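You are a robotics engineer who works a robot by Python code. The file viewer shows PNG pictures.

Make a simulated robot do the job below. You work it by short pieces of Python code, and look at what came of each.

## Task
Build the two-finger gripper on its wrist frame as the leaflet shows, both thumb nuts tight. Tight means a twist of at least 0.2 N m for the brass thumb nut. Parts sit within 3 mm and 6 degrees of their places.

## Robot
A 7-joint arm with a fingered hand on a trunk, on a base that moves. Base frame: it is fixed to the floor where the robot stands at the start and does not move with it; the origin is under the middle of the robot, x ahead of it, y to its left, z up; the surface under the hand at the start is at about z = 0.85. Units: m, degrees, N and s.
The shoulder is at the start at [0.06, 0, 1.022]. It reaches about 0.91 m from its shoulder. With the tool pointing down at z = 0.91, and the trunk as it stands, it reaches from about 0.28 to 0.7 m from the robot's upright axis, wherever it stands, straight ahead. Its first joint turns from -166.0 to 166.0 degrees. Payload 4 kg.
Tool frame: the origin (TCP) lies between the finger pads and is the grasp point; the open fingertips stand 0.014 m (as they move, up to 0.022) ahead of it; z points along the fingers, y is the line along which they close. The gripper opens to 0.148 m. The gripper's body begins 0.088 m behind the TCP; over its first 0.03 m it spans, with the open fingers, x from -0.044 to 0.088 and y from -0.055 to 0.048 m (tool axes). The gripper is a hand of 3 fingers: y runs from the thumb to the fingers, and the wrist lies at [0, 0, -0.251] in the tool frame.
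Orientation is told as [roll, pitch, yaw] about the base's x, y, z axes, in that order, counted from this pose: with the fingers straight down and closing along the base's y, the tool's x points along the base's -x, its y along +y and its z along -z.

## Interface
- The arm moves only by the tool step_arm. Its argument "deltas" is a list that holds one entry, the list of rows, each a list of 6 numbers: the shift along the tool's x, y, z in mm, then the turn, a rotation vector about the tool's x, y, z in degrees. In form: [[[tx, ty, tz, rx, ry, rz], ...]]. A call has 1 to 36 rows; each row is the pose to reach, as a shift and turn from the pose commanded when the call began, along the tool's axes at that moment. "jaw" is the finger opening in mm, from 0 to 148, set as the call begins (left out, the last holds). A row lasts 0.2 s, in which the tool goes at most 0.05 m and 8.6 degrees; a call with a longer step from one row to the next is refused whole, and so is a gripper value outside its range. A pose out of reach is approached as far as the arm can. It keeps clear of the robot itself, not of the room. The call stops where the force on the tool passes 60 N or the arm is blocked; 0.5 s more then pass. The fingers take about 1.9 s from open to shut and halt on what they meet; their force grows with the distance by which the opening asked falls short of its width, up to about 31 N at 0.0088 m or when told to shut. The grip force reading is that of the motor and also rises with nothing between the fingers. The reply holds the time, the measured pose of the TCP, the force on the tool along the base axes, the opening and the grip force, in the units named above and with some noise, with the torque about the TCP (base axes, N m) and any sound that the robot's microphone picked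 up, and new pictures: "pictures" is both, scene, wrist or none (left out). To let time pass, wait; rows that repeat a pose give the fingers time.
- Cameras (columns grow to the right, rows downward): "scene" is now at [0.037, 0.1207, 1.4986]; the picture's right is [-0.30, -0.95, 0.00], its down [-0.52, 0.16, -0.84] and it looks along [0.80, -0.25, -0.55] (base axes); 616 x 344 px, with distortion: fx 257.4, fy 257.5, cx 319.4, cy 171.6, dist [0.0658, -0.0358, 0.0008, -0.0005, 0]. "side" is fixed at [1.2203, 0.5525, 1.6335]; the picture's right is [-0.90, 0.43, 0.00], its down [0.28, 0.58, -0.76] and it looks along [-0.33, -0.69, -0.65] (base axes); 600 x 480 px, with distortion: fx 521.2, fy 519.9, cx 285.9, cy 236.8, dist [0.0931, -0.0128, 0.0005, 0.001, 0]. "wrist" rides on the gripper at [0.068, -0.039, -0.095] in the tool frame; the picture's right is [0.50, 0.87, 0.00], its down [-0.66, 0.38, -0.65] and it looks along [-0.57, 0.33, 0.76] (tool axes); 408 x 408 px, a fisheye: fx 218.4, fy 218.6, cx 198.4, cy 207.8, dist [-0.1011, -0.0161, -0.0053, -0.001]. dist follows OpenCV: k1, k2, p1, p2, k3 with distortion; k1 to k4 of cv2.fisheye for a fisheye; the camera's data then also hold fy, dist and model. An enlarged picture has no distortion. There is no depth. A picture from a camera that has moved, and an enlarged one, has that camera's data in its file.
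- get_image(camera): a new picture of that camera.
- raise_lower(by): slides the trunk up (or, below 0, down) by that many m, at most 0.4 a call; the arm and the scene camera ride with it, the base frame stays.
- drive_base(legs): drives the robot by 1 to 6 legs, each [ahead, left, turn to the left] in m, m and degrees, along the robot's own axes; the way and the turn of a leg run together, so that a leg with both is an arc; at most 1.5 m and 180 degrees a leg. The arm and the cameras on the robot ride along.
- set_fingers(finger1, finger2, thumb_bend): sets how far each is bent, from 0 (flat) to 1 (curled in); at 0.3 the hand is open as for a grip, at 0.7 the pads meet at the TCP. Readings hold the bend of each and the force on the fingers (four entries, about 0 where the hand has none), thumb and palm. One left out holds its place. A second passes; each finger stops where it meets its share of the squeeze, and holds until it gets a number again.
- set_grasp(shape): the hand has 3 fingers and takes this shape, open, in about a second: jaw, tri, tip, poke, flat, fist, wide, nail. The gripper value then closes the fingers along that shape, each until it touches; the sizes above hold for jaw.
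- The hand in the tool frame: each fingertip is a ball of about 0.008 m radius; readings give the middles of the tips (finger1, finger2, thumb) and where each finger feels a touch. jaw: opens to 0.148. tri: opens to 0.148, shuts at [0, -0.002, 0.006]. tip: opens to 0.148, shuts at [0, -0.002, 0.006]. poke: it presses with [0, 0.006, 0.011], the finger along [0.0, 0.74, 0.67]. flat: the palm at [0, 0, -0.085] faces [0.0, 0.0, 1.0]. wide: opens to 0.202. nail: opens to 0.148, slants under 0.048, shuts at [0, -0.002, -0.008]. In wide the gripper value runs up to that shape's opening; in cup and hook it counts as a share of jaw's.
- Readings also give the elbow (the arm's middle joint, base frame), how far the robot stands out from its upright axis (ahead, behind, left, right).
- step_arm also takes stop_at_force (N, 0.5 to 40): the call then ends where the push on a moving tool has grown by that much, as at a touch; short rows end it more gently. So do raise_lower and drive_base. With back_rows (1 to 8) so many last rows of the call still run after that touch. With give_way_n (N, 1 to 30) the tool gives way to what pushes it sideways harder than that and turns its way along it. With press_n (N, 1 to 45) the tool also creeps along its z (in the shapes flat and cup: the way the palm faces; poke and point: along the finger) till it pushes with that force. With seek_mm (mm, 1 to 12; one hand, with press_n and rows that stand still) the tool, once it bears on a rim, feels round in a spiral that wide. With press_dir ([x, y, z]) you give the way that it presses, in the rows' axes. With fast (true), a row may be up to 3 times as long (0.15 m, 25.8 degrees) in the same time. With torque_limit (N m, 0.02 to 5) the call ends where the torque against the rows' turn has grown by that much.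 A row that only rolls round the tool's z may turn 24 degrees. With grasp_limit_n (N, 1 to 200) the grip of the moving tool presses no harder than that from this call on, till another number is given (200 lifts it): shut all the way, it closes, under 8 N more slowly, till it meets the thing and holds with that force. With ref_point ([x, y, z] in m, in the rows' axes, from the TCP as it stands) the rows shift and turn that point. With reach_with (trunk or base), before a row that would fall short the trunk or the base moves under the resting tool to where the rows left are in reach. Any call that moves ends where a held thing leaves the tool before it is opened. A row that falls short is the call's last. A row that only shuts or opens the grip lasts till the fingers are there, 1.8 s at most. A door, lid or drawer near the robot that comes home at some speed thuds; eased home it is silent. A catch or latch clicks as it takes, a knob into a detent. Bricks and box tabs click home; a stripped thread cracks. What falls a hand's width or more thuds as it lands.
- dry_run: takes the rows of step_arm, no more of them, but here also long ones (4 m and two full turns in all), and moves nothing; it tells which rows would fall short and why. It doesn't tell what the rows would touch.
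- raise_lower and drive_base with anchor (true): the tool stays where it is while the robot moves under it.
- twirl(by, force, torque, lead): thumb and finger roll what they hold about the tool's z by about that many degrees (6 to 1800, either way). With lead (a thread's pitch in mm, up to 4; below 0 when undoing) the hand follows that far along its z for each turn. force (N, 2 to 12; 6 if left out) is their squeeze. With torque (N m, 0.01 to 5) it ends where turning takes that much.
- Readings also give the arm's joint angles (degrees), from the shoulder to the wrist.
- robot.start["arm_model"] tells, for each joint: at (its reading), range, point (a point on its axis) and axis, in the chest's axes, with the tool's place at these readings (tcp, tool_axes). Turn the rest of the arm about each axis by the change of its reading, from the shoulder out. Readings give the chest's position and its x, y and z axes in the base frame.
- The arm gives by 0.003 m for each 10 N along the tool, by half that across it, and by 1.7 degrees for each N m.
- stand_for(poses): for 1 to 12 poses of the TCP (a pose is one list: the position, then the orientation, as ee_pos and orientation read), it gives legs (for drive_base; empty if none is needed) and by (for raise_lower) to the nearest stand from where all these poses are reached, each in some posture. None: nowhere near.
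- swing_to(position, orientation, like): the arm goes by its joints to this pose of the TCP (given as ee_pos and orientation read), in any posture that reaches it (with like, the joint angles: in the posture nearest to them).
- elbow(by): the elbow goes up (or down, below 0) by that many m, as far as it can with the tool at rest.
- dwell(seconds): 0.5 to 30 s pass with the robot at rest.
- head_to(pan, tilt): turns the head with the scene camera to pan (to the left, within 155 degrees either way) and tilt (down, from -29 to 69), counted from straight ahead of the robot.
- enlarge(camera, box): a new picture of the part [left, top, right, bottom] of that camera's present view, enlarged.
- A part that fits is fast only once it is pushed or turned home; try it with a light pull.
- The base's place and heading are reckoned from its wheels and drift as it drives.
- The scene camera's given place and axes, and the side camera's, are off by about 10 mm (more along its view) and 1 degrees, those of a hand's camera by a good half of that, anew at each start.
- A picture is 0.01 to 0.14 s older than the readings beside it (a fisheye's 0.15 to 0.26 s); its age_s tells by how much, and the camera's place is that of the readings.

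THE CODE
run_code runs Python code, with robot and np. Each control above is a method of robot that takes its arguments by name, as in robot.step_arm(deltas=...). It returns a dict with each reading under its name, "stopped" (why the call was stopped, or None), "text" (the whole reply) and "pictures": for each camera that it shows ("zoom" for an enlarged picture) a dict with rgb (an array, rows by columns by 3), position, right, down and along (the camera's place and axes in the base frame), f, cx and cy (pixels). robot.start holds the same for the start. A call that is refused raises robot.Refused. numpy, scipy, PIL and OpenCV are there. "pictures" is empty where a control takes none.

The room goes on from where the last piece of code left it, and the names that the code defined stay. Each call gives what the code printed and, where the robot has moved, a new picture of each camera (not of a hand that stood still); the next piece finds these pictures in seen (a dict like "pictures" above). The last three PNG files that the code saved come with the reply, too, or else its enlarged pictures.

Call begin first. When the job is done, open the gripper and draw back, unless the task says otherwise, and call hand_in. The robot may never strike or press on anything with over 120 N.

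Request:
begin()

```text
The code runs in /workdir/runs/start0.
time_s: 0.0
ee_pos: [0.2663, -0.2139, 1.0648]
orientation: [0.0, 0.0, 0.0]
ft_force: [0.6, 0.5, -0.4]
moment: [-0.04, 0.01, -0.01]
grip_width: 0.1479
grip_force: 0.1
shape: jaw
bend: [0.3, 0.3, 0.3]
finger forces: [0.0, 0.0, 0.0, 0.0, 0.1, 0.0]
fingertips: [[0.0712, 0.0405, 0.0062], [-0.0708, 0.0409, 0.006], [-0.0004, -0.0817, 0.0059]]
joint angles: [-15.1, -18.0, -48.8, 114.9, -13.8, 77.6, -119.2]
elbow: [-0.0107, -0.0479, 1.3502]
trunk travel left (down, up): [-0.457, 0.133]
robot x, y, heading: [-0.0001, 0.0024, -0.2]
stands out: [0.35, 0.285, 0.316, 0.304]
chest position: [0.0004, -0.0002, 1.0224]
chest axes: [[1.0, 0.0, 0.0], [0.0, 1.0, 0.0], [0.0, 0.0, 1.0]]
head pan, tilt: [-17.3, 33.1]
at 0 s; pictures: scene, wrist, side
```

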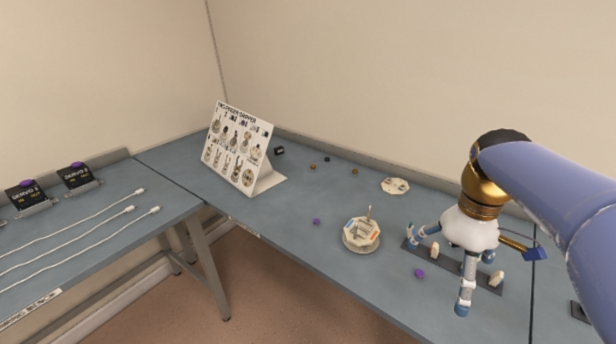

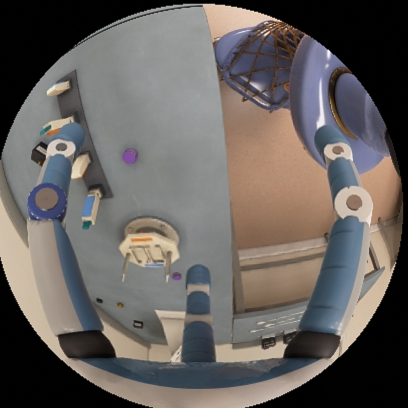

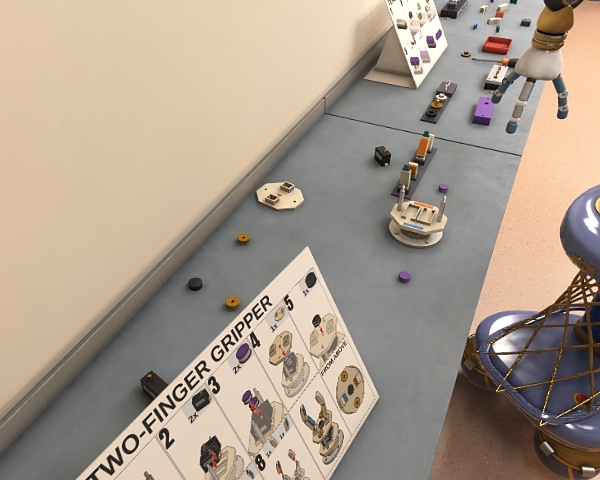

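```python
import numpy as np, cv2
from PIL import Image
print(robot.start.keys())
print(robot.start['arm_model'])
for k,v in robot.start['pictures'].items(): print(k,{a:b for a,b in v.items() if a!='rgb'})
r=robot.enlarge(camera='scene',box=[190,90,300,205])
Image.fromarray(r['pictures']['zoom']['rgb']).save('a.png')
print(r['text'], r['pictures']['zoom']['rgb'].shape)
r=robot.enlarge(camera='side',box=[80,240,390,480])
Image.fromarray(r['pictures']['zoom']['rgb']).save('b.png')
r=robot.enlarge(camera='side',box=[340,110,480,290])
Image.fromarray(r['pictures']['zoom']['rgb']).save('c.png')
```

```text
dict_keys(['stopped', 'text', 'time_s', 'ee_pos', 'orientation', 'ft_force', 'moment', 'grip_width', 'grip_force', 'shape', 'bend', 'finger forces', 'fingertips', 'joint angles', 'elbow', 'trunk travel left (down, up)', 'robot x, y, heading', 'stands out', 'chest position', 'chest axes', 'head pan, tilt', 'pictures', 'arm_model'])
{'at': [-15.14, -17.99, -48.81, 114.88, -13.76, 77.56, -119.22], 'range': [[-164.0, 164.0], [-84.0, 118.0], [-147.0, 147.0], [2.0, 147.0], [-164.0, 164.0], [-115.0, 115.0], [-172.0, 172.0]], 'point': [[0.06, 0.0, -0.1617], [0.06, 0.0, 0.0002], [0.0299, -0.0082, 0.0962], [-0.011, -0.0477, 0.3278], [0.0796, -0.1084, 0.3401], [0.267, -0.2132, 0.2926], [0.267, -0.2132, 0.2226]], 'axis': [[0.0, 0.0, -1.0], [-0.2611, 0.9653, 0.0], [-0.298, -0.0807, 0.9511], [0.519, 0.8226, 0.2324], [0.8522, -0.4767, -0.2158], [0.4882, 0.8727, 0.0001], [-0.0002, 0.0003, -1.0]], 'slides': [False, False, False, False, False, False, False], 'tcp': [0.267, -0.2131, 0.0419], 'tool_axes': [[-1.0, 0.0001, 0.0002], [0.0001, 1.0, 0.0003], [-0.0002, 0.0003, -1.0]]}
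scene {'position': array([0.037 , 0.1207, 1.4986]), 'right': array([-0.298 , -0.9546,  0.    ]), 'down': array([-0.5218,  0.1629, -0.8374]), 'along': array([ 0.7994, -0.2495, -0.5466]), 'f': 257.4, 'cx': 319.4, 'cy': 171.6, 'fy': 257.5, 'dist': array([ 0.0658, -0.0358,  0.0008, -0.0005,  0.    ]), 'model': 'radial', 'age_s': 0.04}
wrist {'position': array([ 0.1993, -0.2511,  1.1575]), 'right': array([-0.4999,  0.8661,  0.0012]), 'down': array([0.6557, 0.3775, 0.6538]), 'along': array([ 0.5659,  0.3276, -0.7566]), 'f': 218.4, 'cx': 198.4, 'cy': 207.8, 'fy': 218.6, 'dist': array([-0.1011, -0.0161, -0.0053, -0.001 ]), 'model': 'fisheye', 'age_s': 0.182}
side {'position': array([1.2203, 0.5525, 1.6335]), 'right': array([-0.9041,  0.4273,  0.    ]), 'down': array([ 0.2756,  0.5832, -0.7641]), 'along': array([-0.3265, -0.6908, -0.6451]), 'f': 521.2, 'cx': 285.9, 'cy': 236.8, 'fy': 519.9, 'dist': array([ 0.0931, -0.0128,  0.0005,  0.001 ,  0.    ]), 'model': 'radial', 'age_s': 0.031}
3.03 times; it has an f, cx and cy of its own (346, 616, 3)
at 0 s; pictures: a.png, b.png, c.png
```

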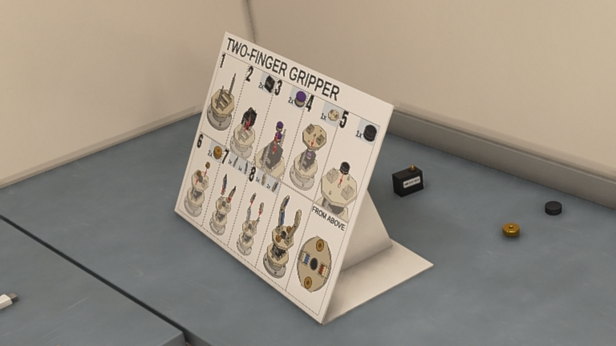

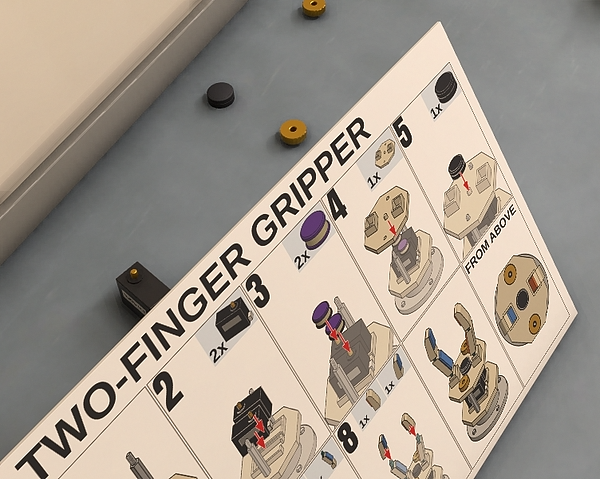

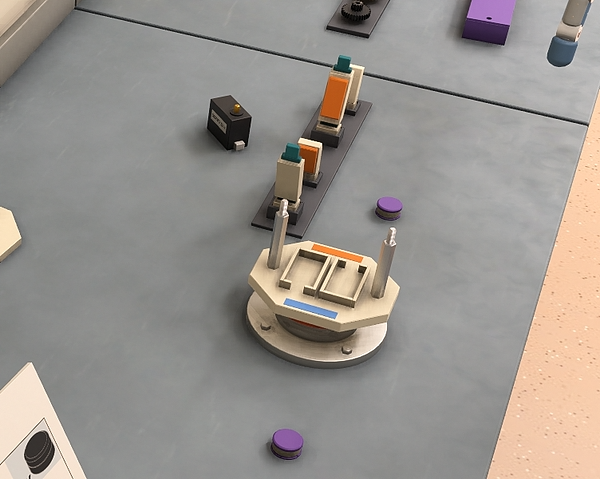

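```python
def zoom(cam,box,name=None,scale=1):
    r=robot.enlarge(camera=cam,box=[int(b) for b in box])
    p=r['pictures']['zoom']
    if name:
        im=Image.fromarray(p['rgb'])
        if scale!=1: im=im.resize((int(im.width*scale),int(im.height*scale)),Image.LANCZOS)
        im.save(name)
    return p
p=zoom('scene',[195,98,280,155],'a.png',2)
p=zoom('scene',[195,140,280,198],'b.png',2)
p=zoom('side',[280,340,380,480],'c.png',2)
print({a:b for a,b in p.items() if a!='rgb'})
```

```text
{'position': array([1.2203, 0.5525, 1.6335]), 'right': array([-0.9041,  0.4273,  0.    ]), 'down': array([ 0.2756,  0.5832, -0.7641]), 'along': array([-0.3265, -0.6908, -0.6451]), 'f': 1829.5, 'cx': 146.2, 'cy': -360.7, 'age_s': 0.031}
at 0 s; pictures: a.png, b.png, c.png
```

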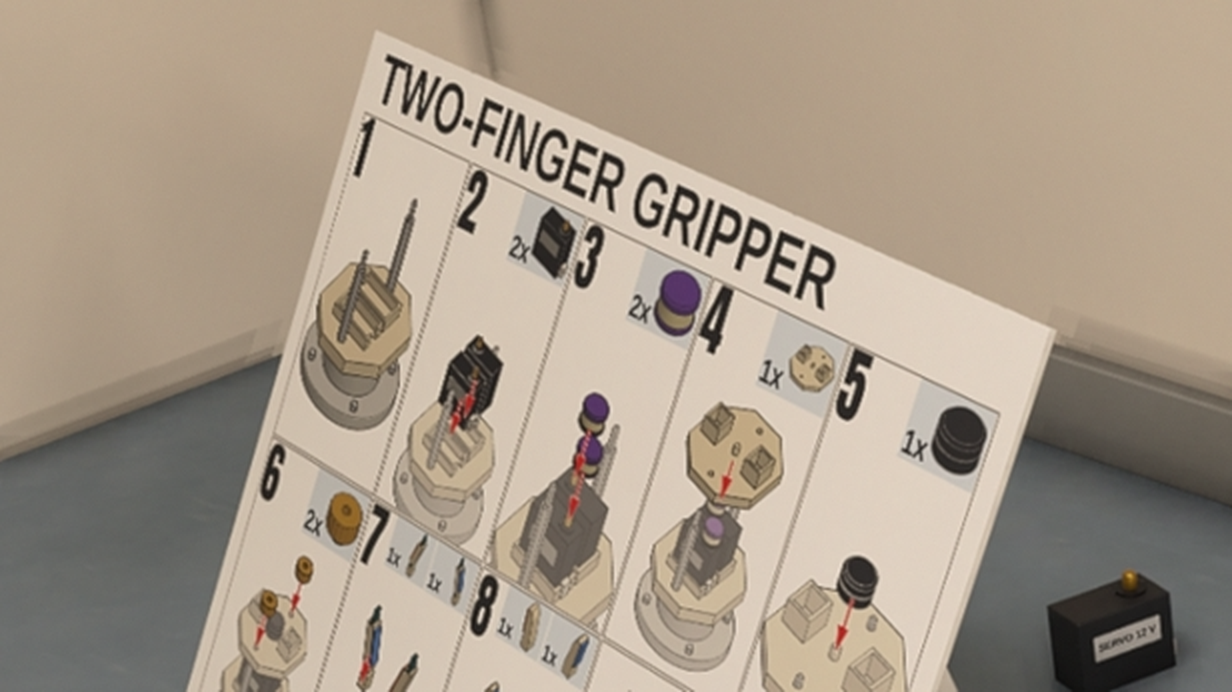

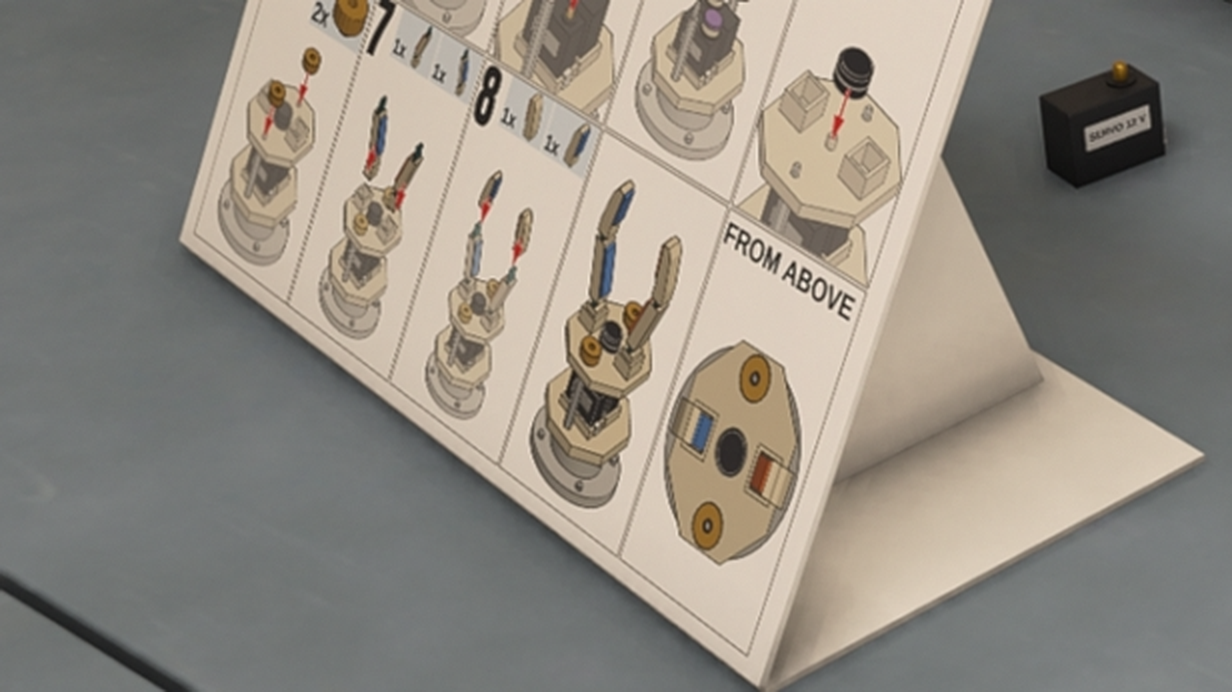

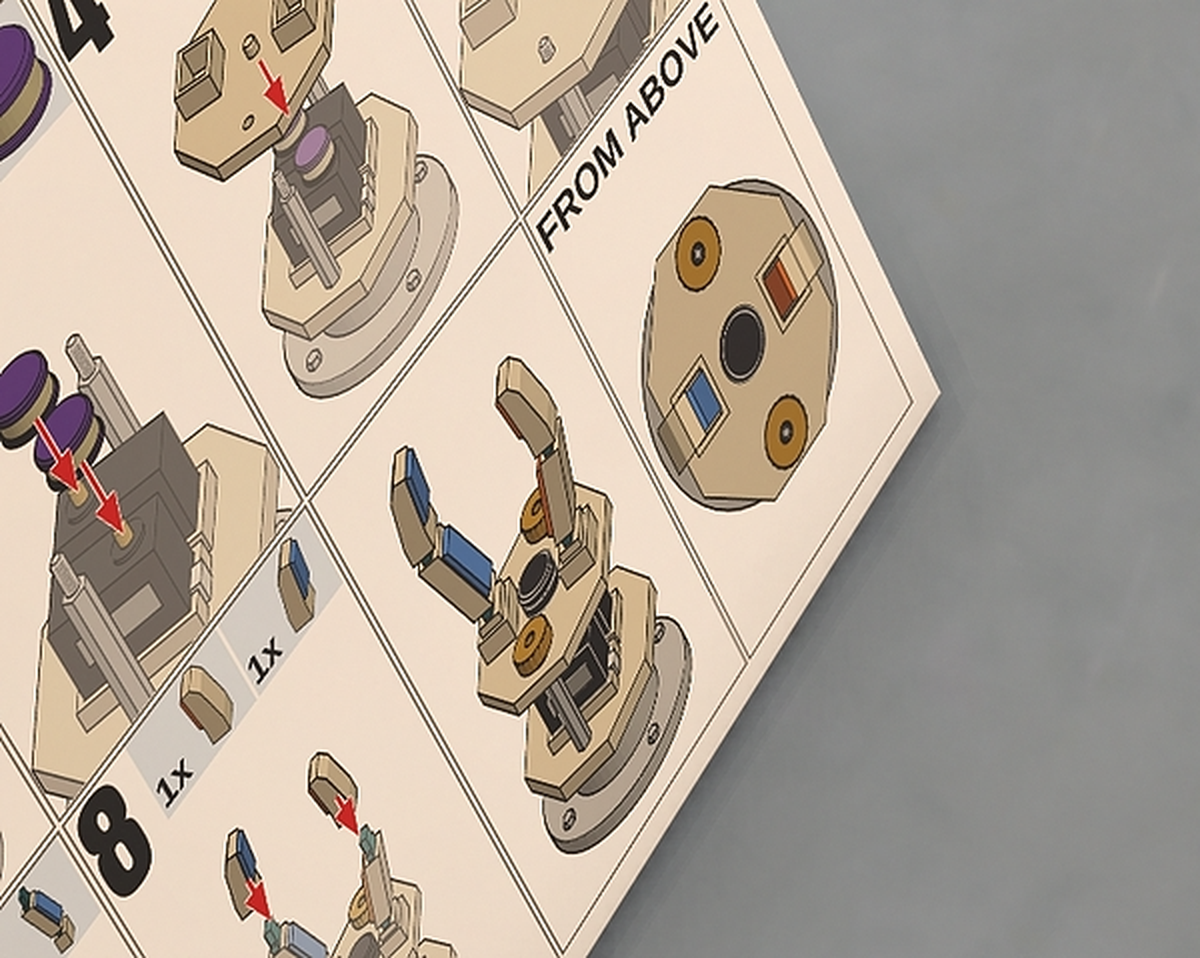

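```python
def ray(p,u,v):
    f=p['f']; fy=p.get('fy',f)
    m=p.get('model')
    if m=='radial':
        K=np.array([[f,0,p['cx']],[0,fy,p['cy']],[0,0,1]])
        x,y=cv2.undistortPoints(np.array([[[u,v]]],float),K,np.array(p['dist']))[0,0]
    elif m=='fisheye':
        K=np.array([[f,0,p['cx']],[0,fy,p['cy']],[0,0,1]])
        x,y=cv2.fisheye.undistortPoints(np.array([[[u,v]]],float),K,np.array(p['dist']))[0,0]
    else:
        x=(u-p['cx'])/f; y=(v-p['cy'])/fy
    d=x*np.array(p['right'])+y*np.array(p['down'])+np.array(p['along'])
    return np.array(p['position']),d/np.linalg.norm(d)
def onz(p,u,v,z):
    o,d=ray(p,u,v); return o+d*(z-o[2])/d[2]
def proj(p,X):
    X=np.atleast_2d(np.array(X,float))-np.array(p['position'])
    c=np.stack([X@p['right'],X@p['down'],X@p['along']],1)
    f=p['f']; fy=p.get('fy',f); m=p.get('model')
    x=c[:,0]/c[:,2]; y=c[:,1]/c[:,2]
    if m=='radial':
        k1,k2,p1,p2,k3=p['dist']; r2=x*x+y*y; s=1+k1*r2+k2*r2**2+k3*r2**3
        x,y=x*s+2*p1*x*y+p2*(r2+2*x*x), y*s+p1*(r2+2*y*y)+2*p2*x*y
    elif m=='fisheye':
        k=p['dist']; rr=np.hypot(c[:,0],c[:,1])+1e-12; th=np.arctan2(rr,c[:,2])
        td=th*(1+k[0]*th**2+k[1]*th**4+k[2]*th**6+k[3]*th**8)
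        x=c[:,0]/rr*td; y=c[:,1]/rr*td
    return np.stack([f*x+p['cx'],fy*y+p['cy']],1)
def tri(*rays):
    A=np.zeros((3,3)); b=np.zeros(3)
    for o,d in rays:
        M=np.eye(3)-np.outer(d,d); A+=M; b+=M@o
    X=np.linalg.solve(A,b)
    return X,[np.linalg.norm((np.eye(3)-np.outer(d,d))@(X-o)) for o,d in rays]
S0=robot.start['pictures']['scene']; D0=robot.start['pictures']['side']; W0=robot.start['pictures']['wrist']
np.set_printoptions(precision=4,suppress=True)
pts={'leafTR':((273.5,124.5),(308,246)),'leafBR':((250,197),(380,396)),'purple1':((316.5,221),(404,275)),'purple2':((419.5,272),(443,187)),
'cap':((327,158.5),(195,283)),'nut1':((313,167),(233,301)),'nut2':((354.5,171),(243,237)),'plate':((395,186),(279,195))}
for k,(a,b) in pts.items(): print(k,tri(ray(S0,*a),ray(D0,*b)))
for k,a in {'leafTL':(217,99.5),'leafBL':(200,161)}.items(): print(k,onz(S0,*a,0.85))
```

```text
leafTR (array([0.9372, 0.0225, 1.1182]), [np.float64(0.008399883335127048), np.float64(0.008399883335127183)])
leafBR (array([0.8661, 0.1541, 0.8627]), [np.float64(0.012092140731414583), np.float64(0.012092140731414588)])
purple1 (array([ 0.6614, -0.0591,  0.8663]), [np.float64(0.006075855959945899), np.float64(0.006075855959945998)])
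purple2 (array([ 0.3878, -0.2773,  0.8689]), [np.float64(0.0025667913717480877), np.float64(0.0025667913717483636)])
cap (array([ 1.0632, -0.2333,  0.8595]), [np.float64(0.007888428734183706), np.float64(0.007888428734183632)])
nut1 (array([ 1.0102, -0.1479,  0.8602]), [np.float64(0.005835461538031771), np.float64(0.005835461538031643)])
nut2 (array([ 0.9193, -0.3183,  0.8636]), [np.float64(0.0033779777858065955), np.float64(0.003377977785806632)])
plate (array([ 0.7727, -0.4375,  0.8584]), [np.float64(0.0018374605765257494), np.float64(0.0018374605765254914)])
leafTL [2.2207 0.2857 0.85  ]
leafBL [1.2485 0.3498 0.85  ]
at 0 s; pictures: none, as the robot has not moved
```

```python
def ortho(p,x0,x1,y0,y1,z,res):
    # picture: up = +x, left = +y
    xs=np.arange(x1,x0,-res); ys=np.arange(y1,y0,-res)
    XX,YY=np.meshgrid(xs,ys,indexing='ij')
    P=np.stack([XX.ravel(),YY.ravel(),np.full(XX.size,z)],1)
    uv=proj(p,P).astype(np.float32).reshape(*XX.shape,2)
    return cv2.remap(np.ascontiguousarray(p['rgb']),uv[...,0],uv[...,1],cv2.INTER_CUBIC)
def grid(im,x1,y1,res,step):
    im=im.copy()
    H,W=im.shape[:2]
    for x in np.arange(np.floor(x1/step)*step,x1-H*res,-step):
        i=int(round((x1-x)/res)); cv2.line(im,(0,i),(W,i),(255,255,0),1); cv2.putText(im,'%.2f'%x,(2,i-2),0,0.4,(255,255,0))
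    for y in np.arange(np.floor(y1/step)*step,y1-W*res,-step):
        j=int(round((y1-y)/res)); cv2.line(im,(j,0),(j,H),(255,255,0),1); cv2.putText(im,'%.2f'%y,(j+2,12),0,0.4,(255,255,0))
    return im
a=grid(ortho(S0,-0.1,1.5,-1.0,0.8,0.85,0.002),1.5,0.8,0.002,0.2)
b=grid(ortho(D0,-0.1,1.5,-1.0,0.8,0.85,0.002),1.5,0.8,0.002,0.2)
Image.fromarray(a).save('a.png');Image.fromarray(b).save('b.png')
```

```text
at 0 s; pictures: a.png, b.png
```

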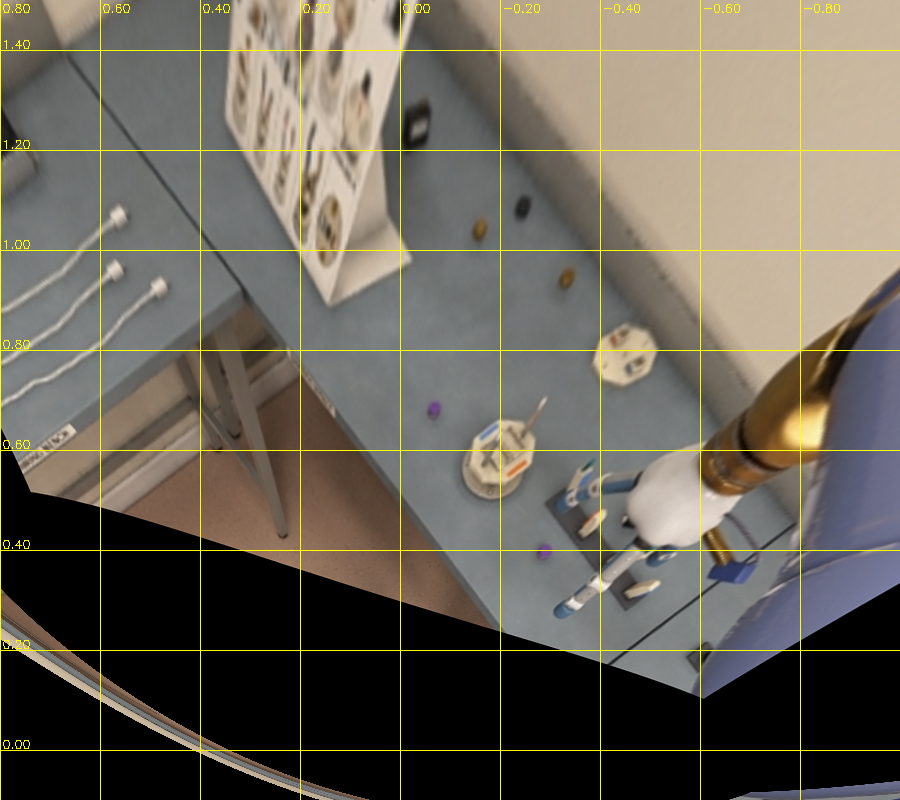

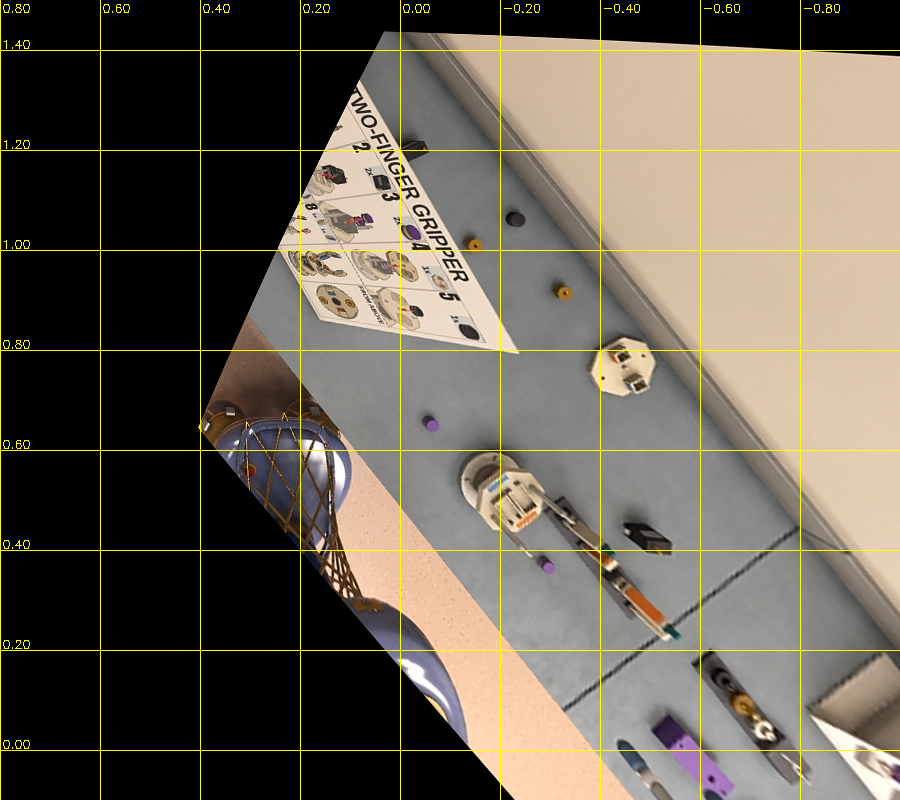

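```python
ims=[]
for pan,tilt in [(-90,45),(-140,45),(45,45),(120,45)]:
    r=robot.head_to(pan=pan,tilt=tilt); ims.append(r['pictures']['scene']['rgb'])
Image.fromarray(np.vstack([np.hstack(ims[:2]),np.hstack(ims[2:])])).save('a.png')
r=robot.head_to(pan=-25,tilt=45)
print(r['text'])
print({a:b for a,b in r['pictures']['scene'].items() if a!='rgb'})
```

```text
time_s: 11.1
ee_pos: [0.2663, -0.2139, 1.0648]
orientation: [0.0, 0.0, 0.0]
ft_force: [-0.1, 0.6, -0.7]
moment: [-0.01, -0.03, 0.04]
grip_width: 0.1479
grip_force: 0.0
shape: jaw
bend: [0.3, 0.3, 0.3]
finger forces: [0.0, 0.0, 0.1, 0.0, 0.0, 0.0]
fingertips: [[0.0712, 0.0405, 0.0062], [-0.0708, 0.0409, 0.006], [-0.0004, -0.0817, 0.0059]]
joint angles: [-15.1, -18.0, -48.8, 114.9, -13.8, 77.6, -119.2]
elbow: [-0.0107, -0.0479, 1.3502]
trunk travel left (down, up): [-0.457, 0.133]
robot x, y, heading: [-0.0001, 0.0024, -0.2]
stands out: [0.35, 0.285, 0.308, 0.304]
chest position: [0.0004, -0.0002, 1.0224]
chest axes: [[1.0, 0.0, 0.0], [0.0, 1.0, 0.0], [0.0, 0.0, 1.0]]
head pan, tilt: [-24.9, 44.9]
{'position': array([0.0235, 0.1121, 1.4786]), 'right': array([-0.4216, -0.9068,  0.    ]), 'down': array([-0.6401,  0.2976, -0.7083]), 'along': array([ 0.6422, -0.2986, -0.706 ]), 'f': 257.4, 'cx': 319.4, 'cy': 171.6, 'fy': 257.5, 'dist': array([ 0.0658, -0.0358,  0.0008, -0.0005,  0.    ]), 'model': 'radial', 'age_s': 0.027}
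at 11 s; pictures: scene, wrist, side, a.png
```

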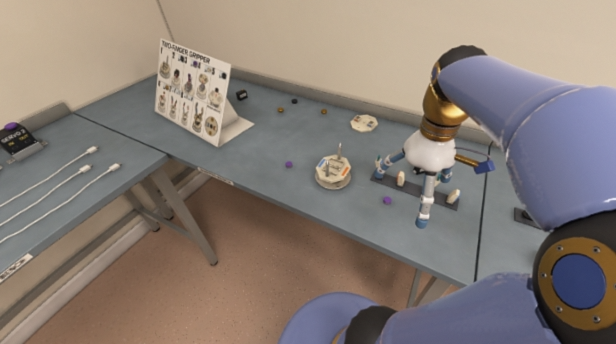

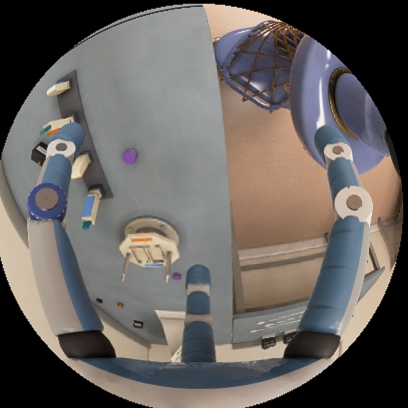

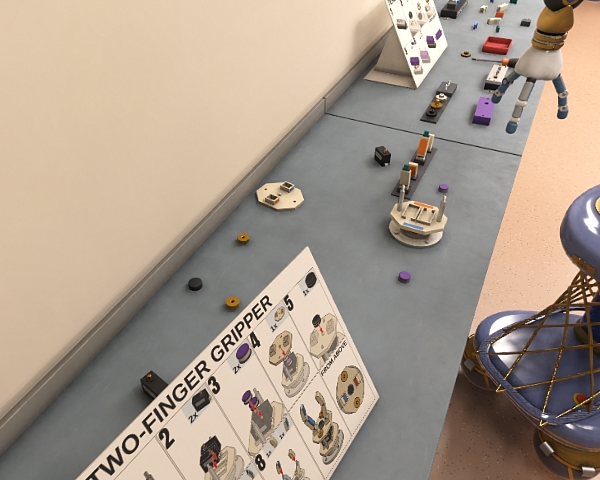

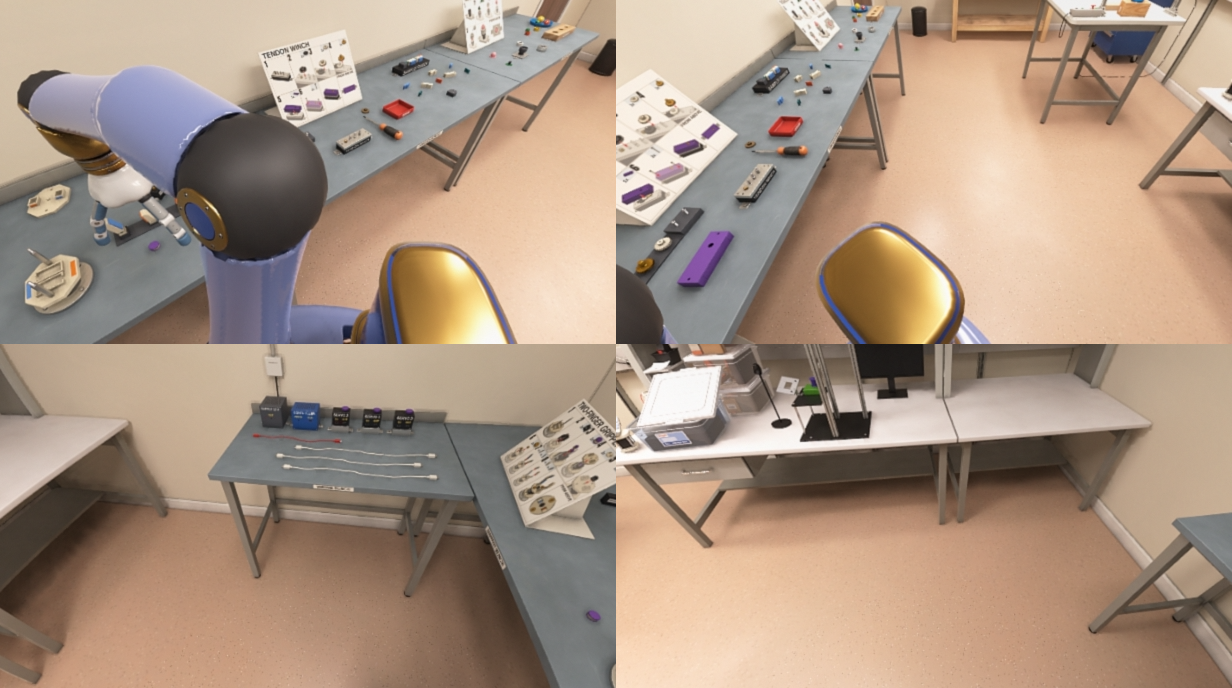

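```python
p=zoom('side',[375,175,465,255],'a.png',2)
p=zoom('side',[365,122,455,202],'b.png',2)
p=zoom('side',[230,165,330,245],'c.png',2)
```

```text
at 11 s; pictures: a.png, b.png, c.png
```

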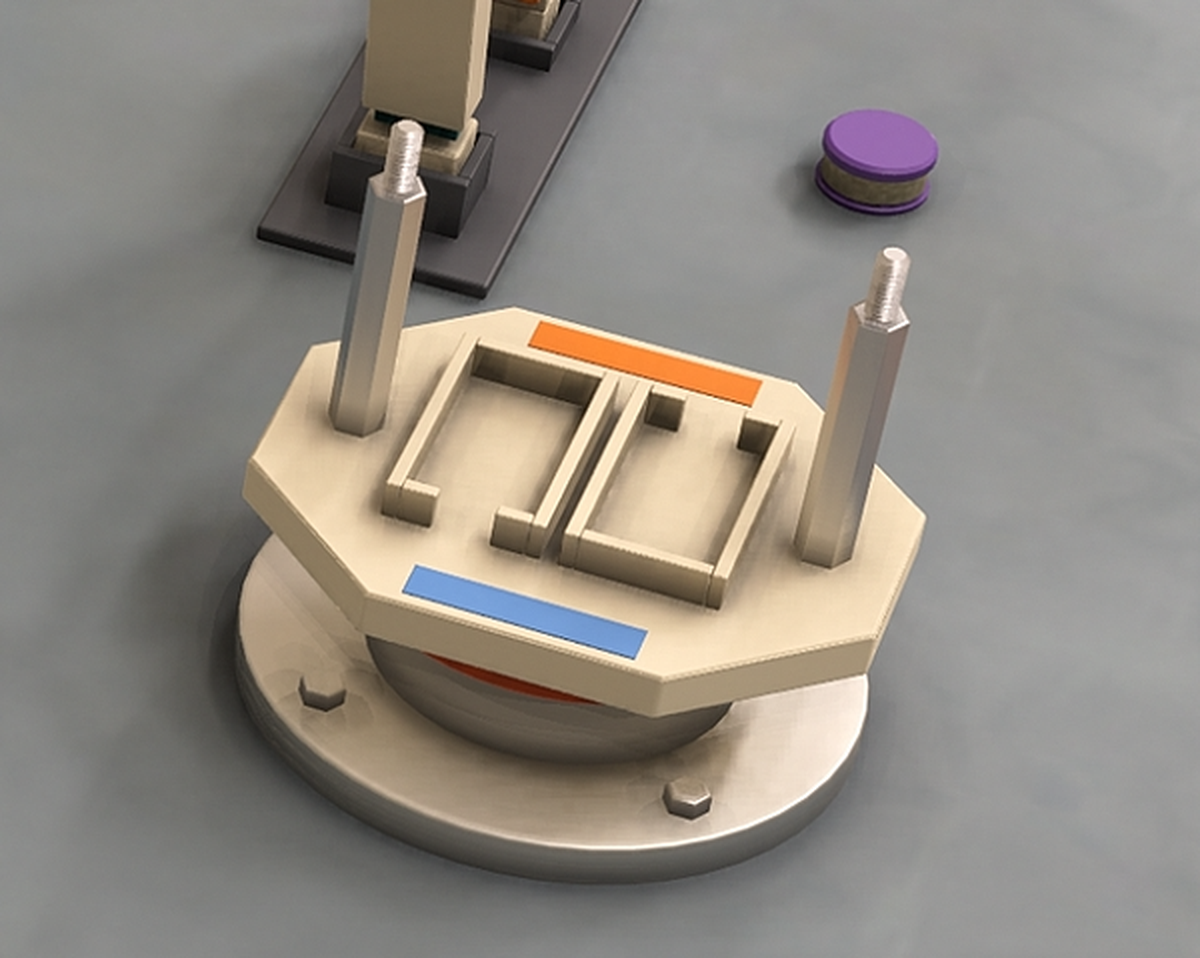

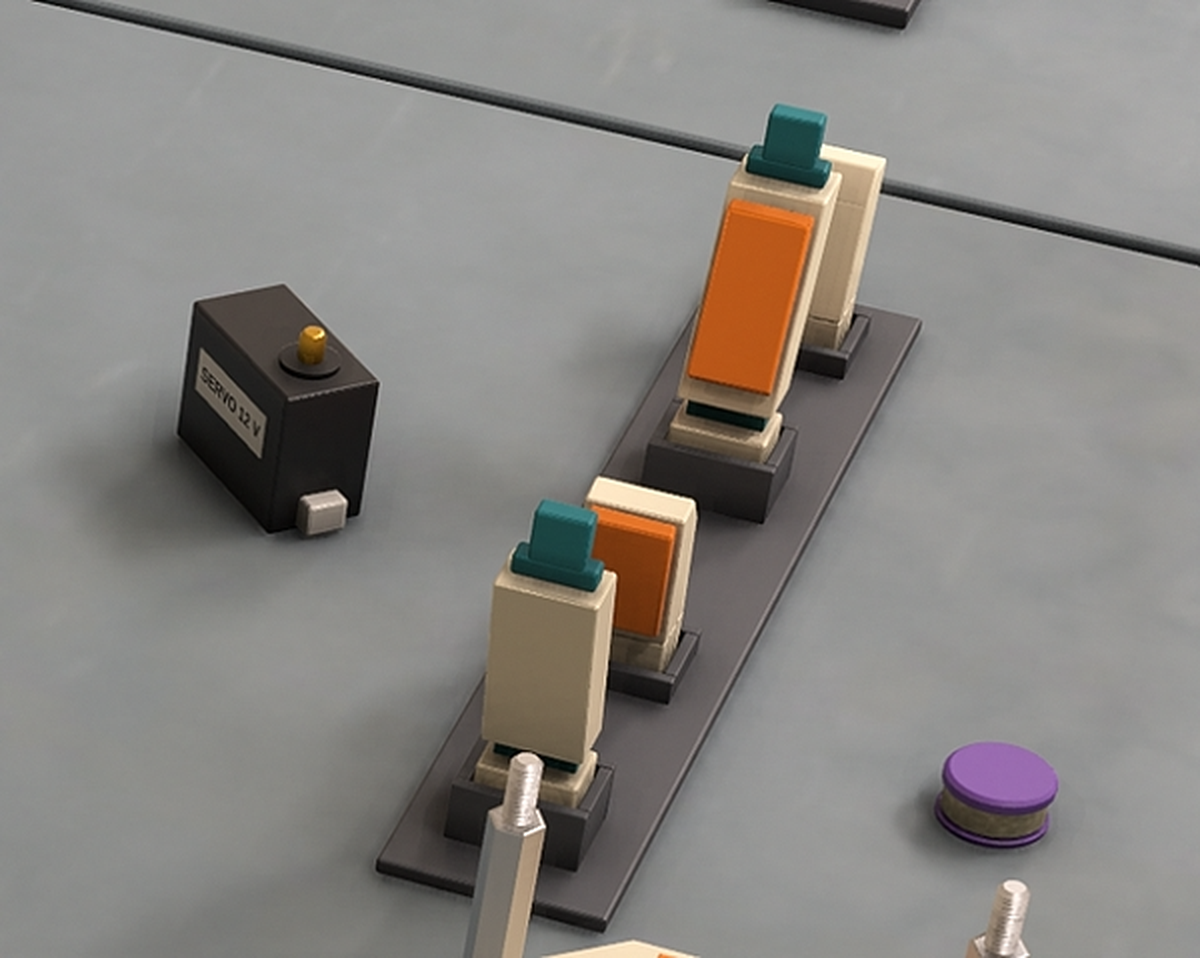

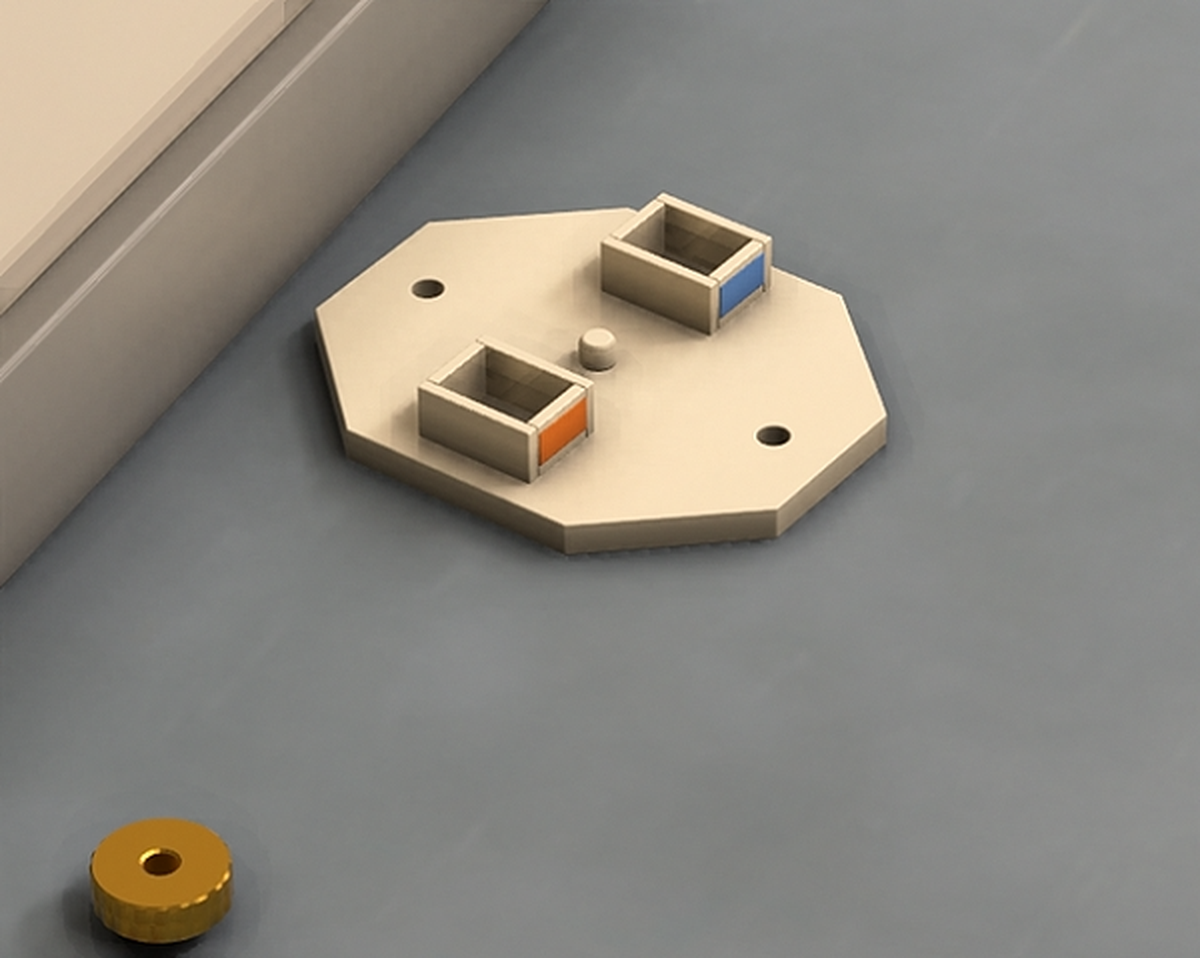

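```python
p=zoom('side',[170,400,270,480],'a.png',2)
p=zoom('side',[205,335,305,465],'b.png',2)
p=zoom('side',[255,265,355,405],'c.png',2)
```

```text
at 11 s; pictures: a.png, b.png, c.png
```

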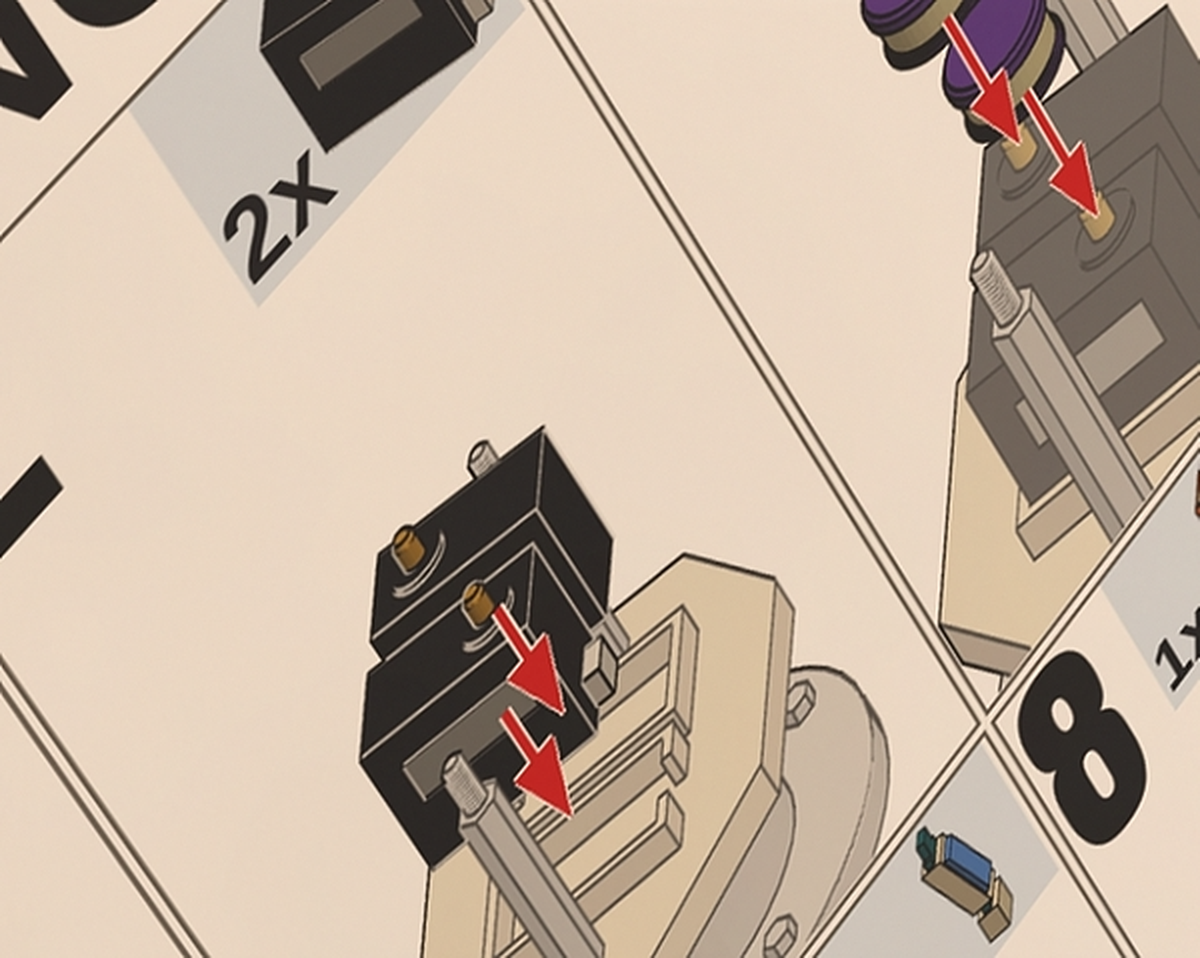

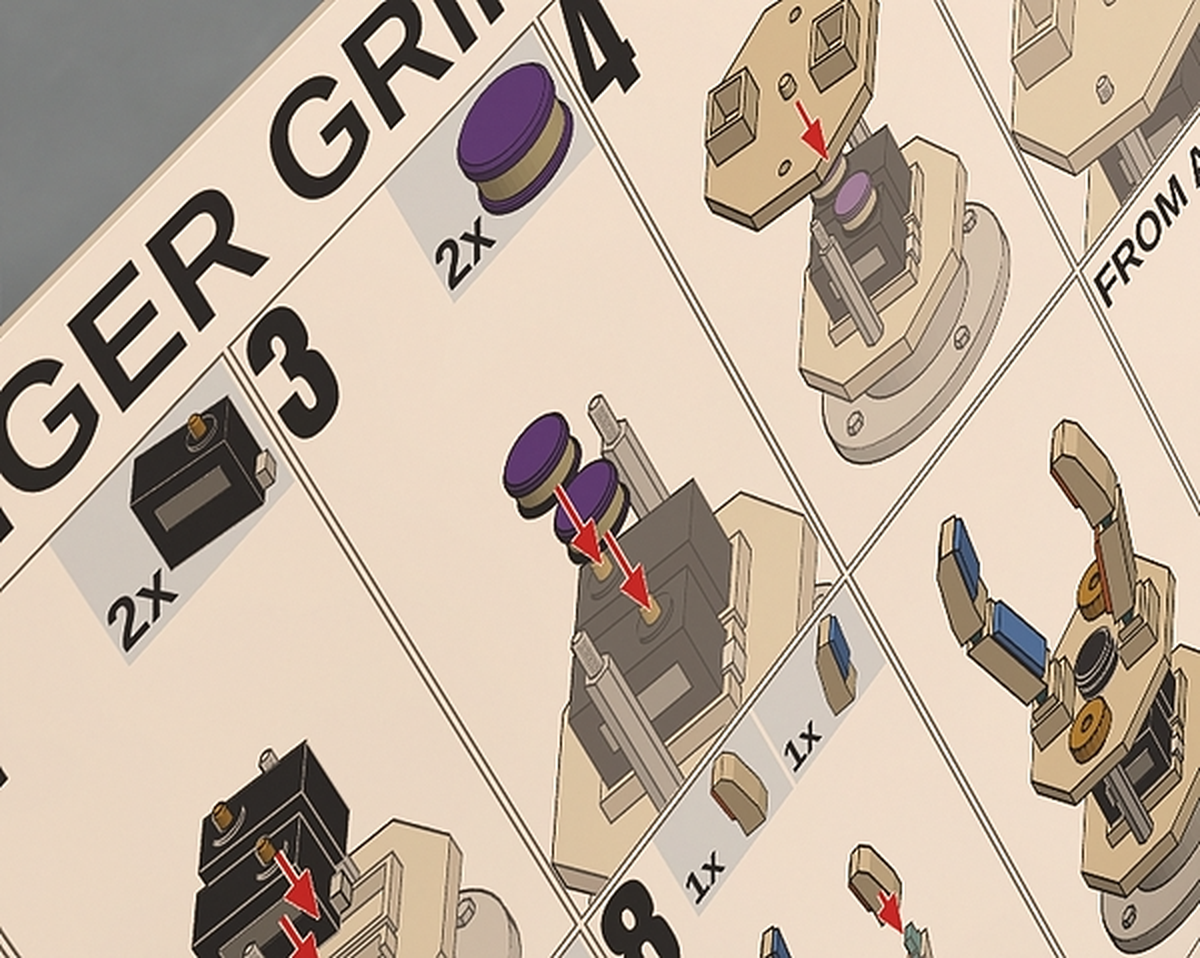

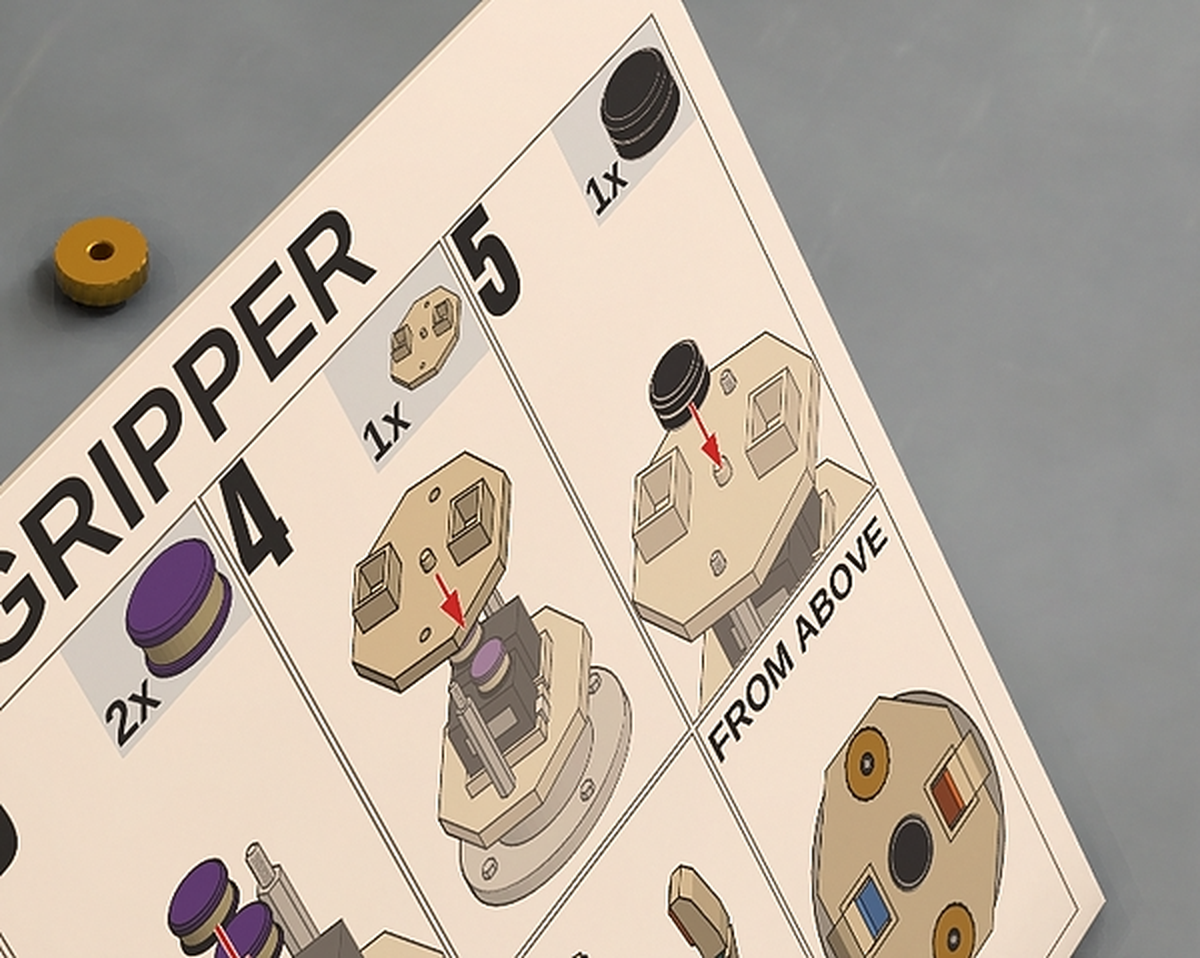

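```python
Z=[0,0,0,0,0,0]
for sh in ['jaw','tip','nail']:
    r=robot.set_grasp(shape=sh)
    for j in [100,60,40,20,10,0]:
        r=robot.step_arm(deltas=[[Z]*2],jaw=j)
        print(sh,j,r['grip_width'],r['bend'],r['fingertips'],r['time_s'],r['grip_force'])
print('leg',onz(S0,226,318,0))
```

```text
jaw 100 0.0986 [0.43, 0.43, 0.44] [[0.0489, 0.0284, 0.0058], [-0.049, 0.0287, 0.0062], [0.0003, -0.0576, 0.0064]] 13.7 0.0
jaw 60 0.0583 [0.54, 0.54, 0.54] [[0.0318, 0.018, 0.006], [-0.0324, 0.0185, 0.006], [0.0, -0.0373, 0.0056]] 15.1 0.0
jaw 40 0.0405 [0.6, 0.6, 0.59] [[0.0231, 0.0138, 0.0053], [-0.0228, 0.0135, 0.0051], [0.0004, -0.0276, 0.0051]] 16.3 0.1
jaw 20 0.0182 [0.7, 0.7, 0.65] [[0.0091, 0.0056, 0.002], [-0.0093, 0.0051, 0.003], [0.0002, -0.0133, 0.0032]] 17.5 0.1
jaw 10 0.0104 [0.68, 0.68, 0.67] [[0.011, 0.0056, 0.0045], [-0.0114, 0.0063, 0.005], [0.0, -0.0136, 0.006]] 18.7 0.1
jaw 0 0.0002 [0.71, 0.71, 0.7] [[0.0053, 0.0026, 0.0051], [-0.0047, 0.0032, 0.0053], [0.0, -0.0053, 0.0047]] 19.8 31.0
tip 100 0.0997 [0.43, 0.43, 0.44] [[0.0501, 0.0291, 0.0059], [-0.0503, 0.0293, 0.0059], [-0.0002, -0.0584, 0.0056]] 22.3 0.1
tip 60 0.0595 [0.54, 0.54, 0.54] [[0.032, 0.0184, 0.0058], [-0.0318, 0.0191, 0.006], [-0.0002, -0.0379, 0.0061]] 24.0 0.2
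tip 40 0.0397 [0.59, 0.59, 0.59] [[0.0246, 0.0133, 0.0054], [-0.0238, 0.014, 0.0063], [0.0002, -0.0278, 0.0057]] 25.5 0.1
tip 20 0.0183 [0.68, 0.68, 0.65] [[0.0107, 0.0073, 0.0036], [-0.0103, 0.0071, 0.0045], [0.0003, -0.0135, 0.0057]] 26.9 0.1
tip 10 0.0109 [0.68, 0.68, 0.67] [[0.0114, 0.0054, 0.0048], [-0.0106, 0.0067, 0.0044], [-0.0005, -0.0132, 0.0059]] 27.9 0.1
tip 0 0.0 [0.71, 0.71, 0.7] [[0.0051, 0.0042, 0.0049], [-0.005, 0.004, 0.0054], [0.0001, -0.0035, 0.0048]] 29.2 31.5
nail 100 0.0997 [0.43, 0.43, 0.43] [[0.0503, 0.0284, 0.0064], [-0.0501, 0.0287, 0.0062], [-0.0004, -0.0578, 0.0059]] 32.2 0.1
nail 60 0.0593 [0.56, 0.56, 0.46] [[0.0323, 0.0191, -0.0013], [-0.032, 0.0189, -0.0019], [0.0004, -0.0386, -0.0005]] 33.7 0.0
nail 40 0.0392 [0.64, 0.64, 0.52] [[0.0237, 0.0128, -0.0078], [-0.0237, 0.0134, -0.0079], [0.0002, -0.0277, -0.0081]] 35.2 0.1
nail 20 0.0191 [0.71, 0.71, 0.58] [[0.0146, 0.0089, -0.0082], [-0.0158, 0.0094, -0.008], [0.0, -0.0174, -0.0082]] 36.8 0.1
nail 10 0.0093 [0.73, 0.73, 0.61] [[0.01, 0.0049, -0.0093], [-0.0106, 0.0066, -0.0092], [-0.0004, -0.0116, -0.0097]] 37.9 0.1
nail 0 0.0 [0.75, 0.75, 0.85] [[0.0051, 0.0037, -0.0088], [-0.0067, 0.0025, -0.0097], [0.0006, -0.0056, -0.0085]] 39.0 30.6
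leg [0.9483 0.3864 0.    ]
at 39 s; pictures: scene, wrist, side
```

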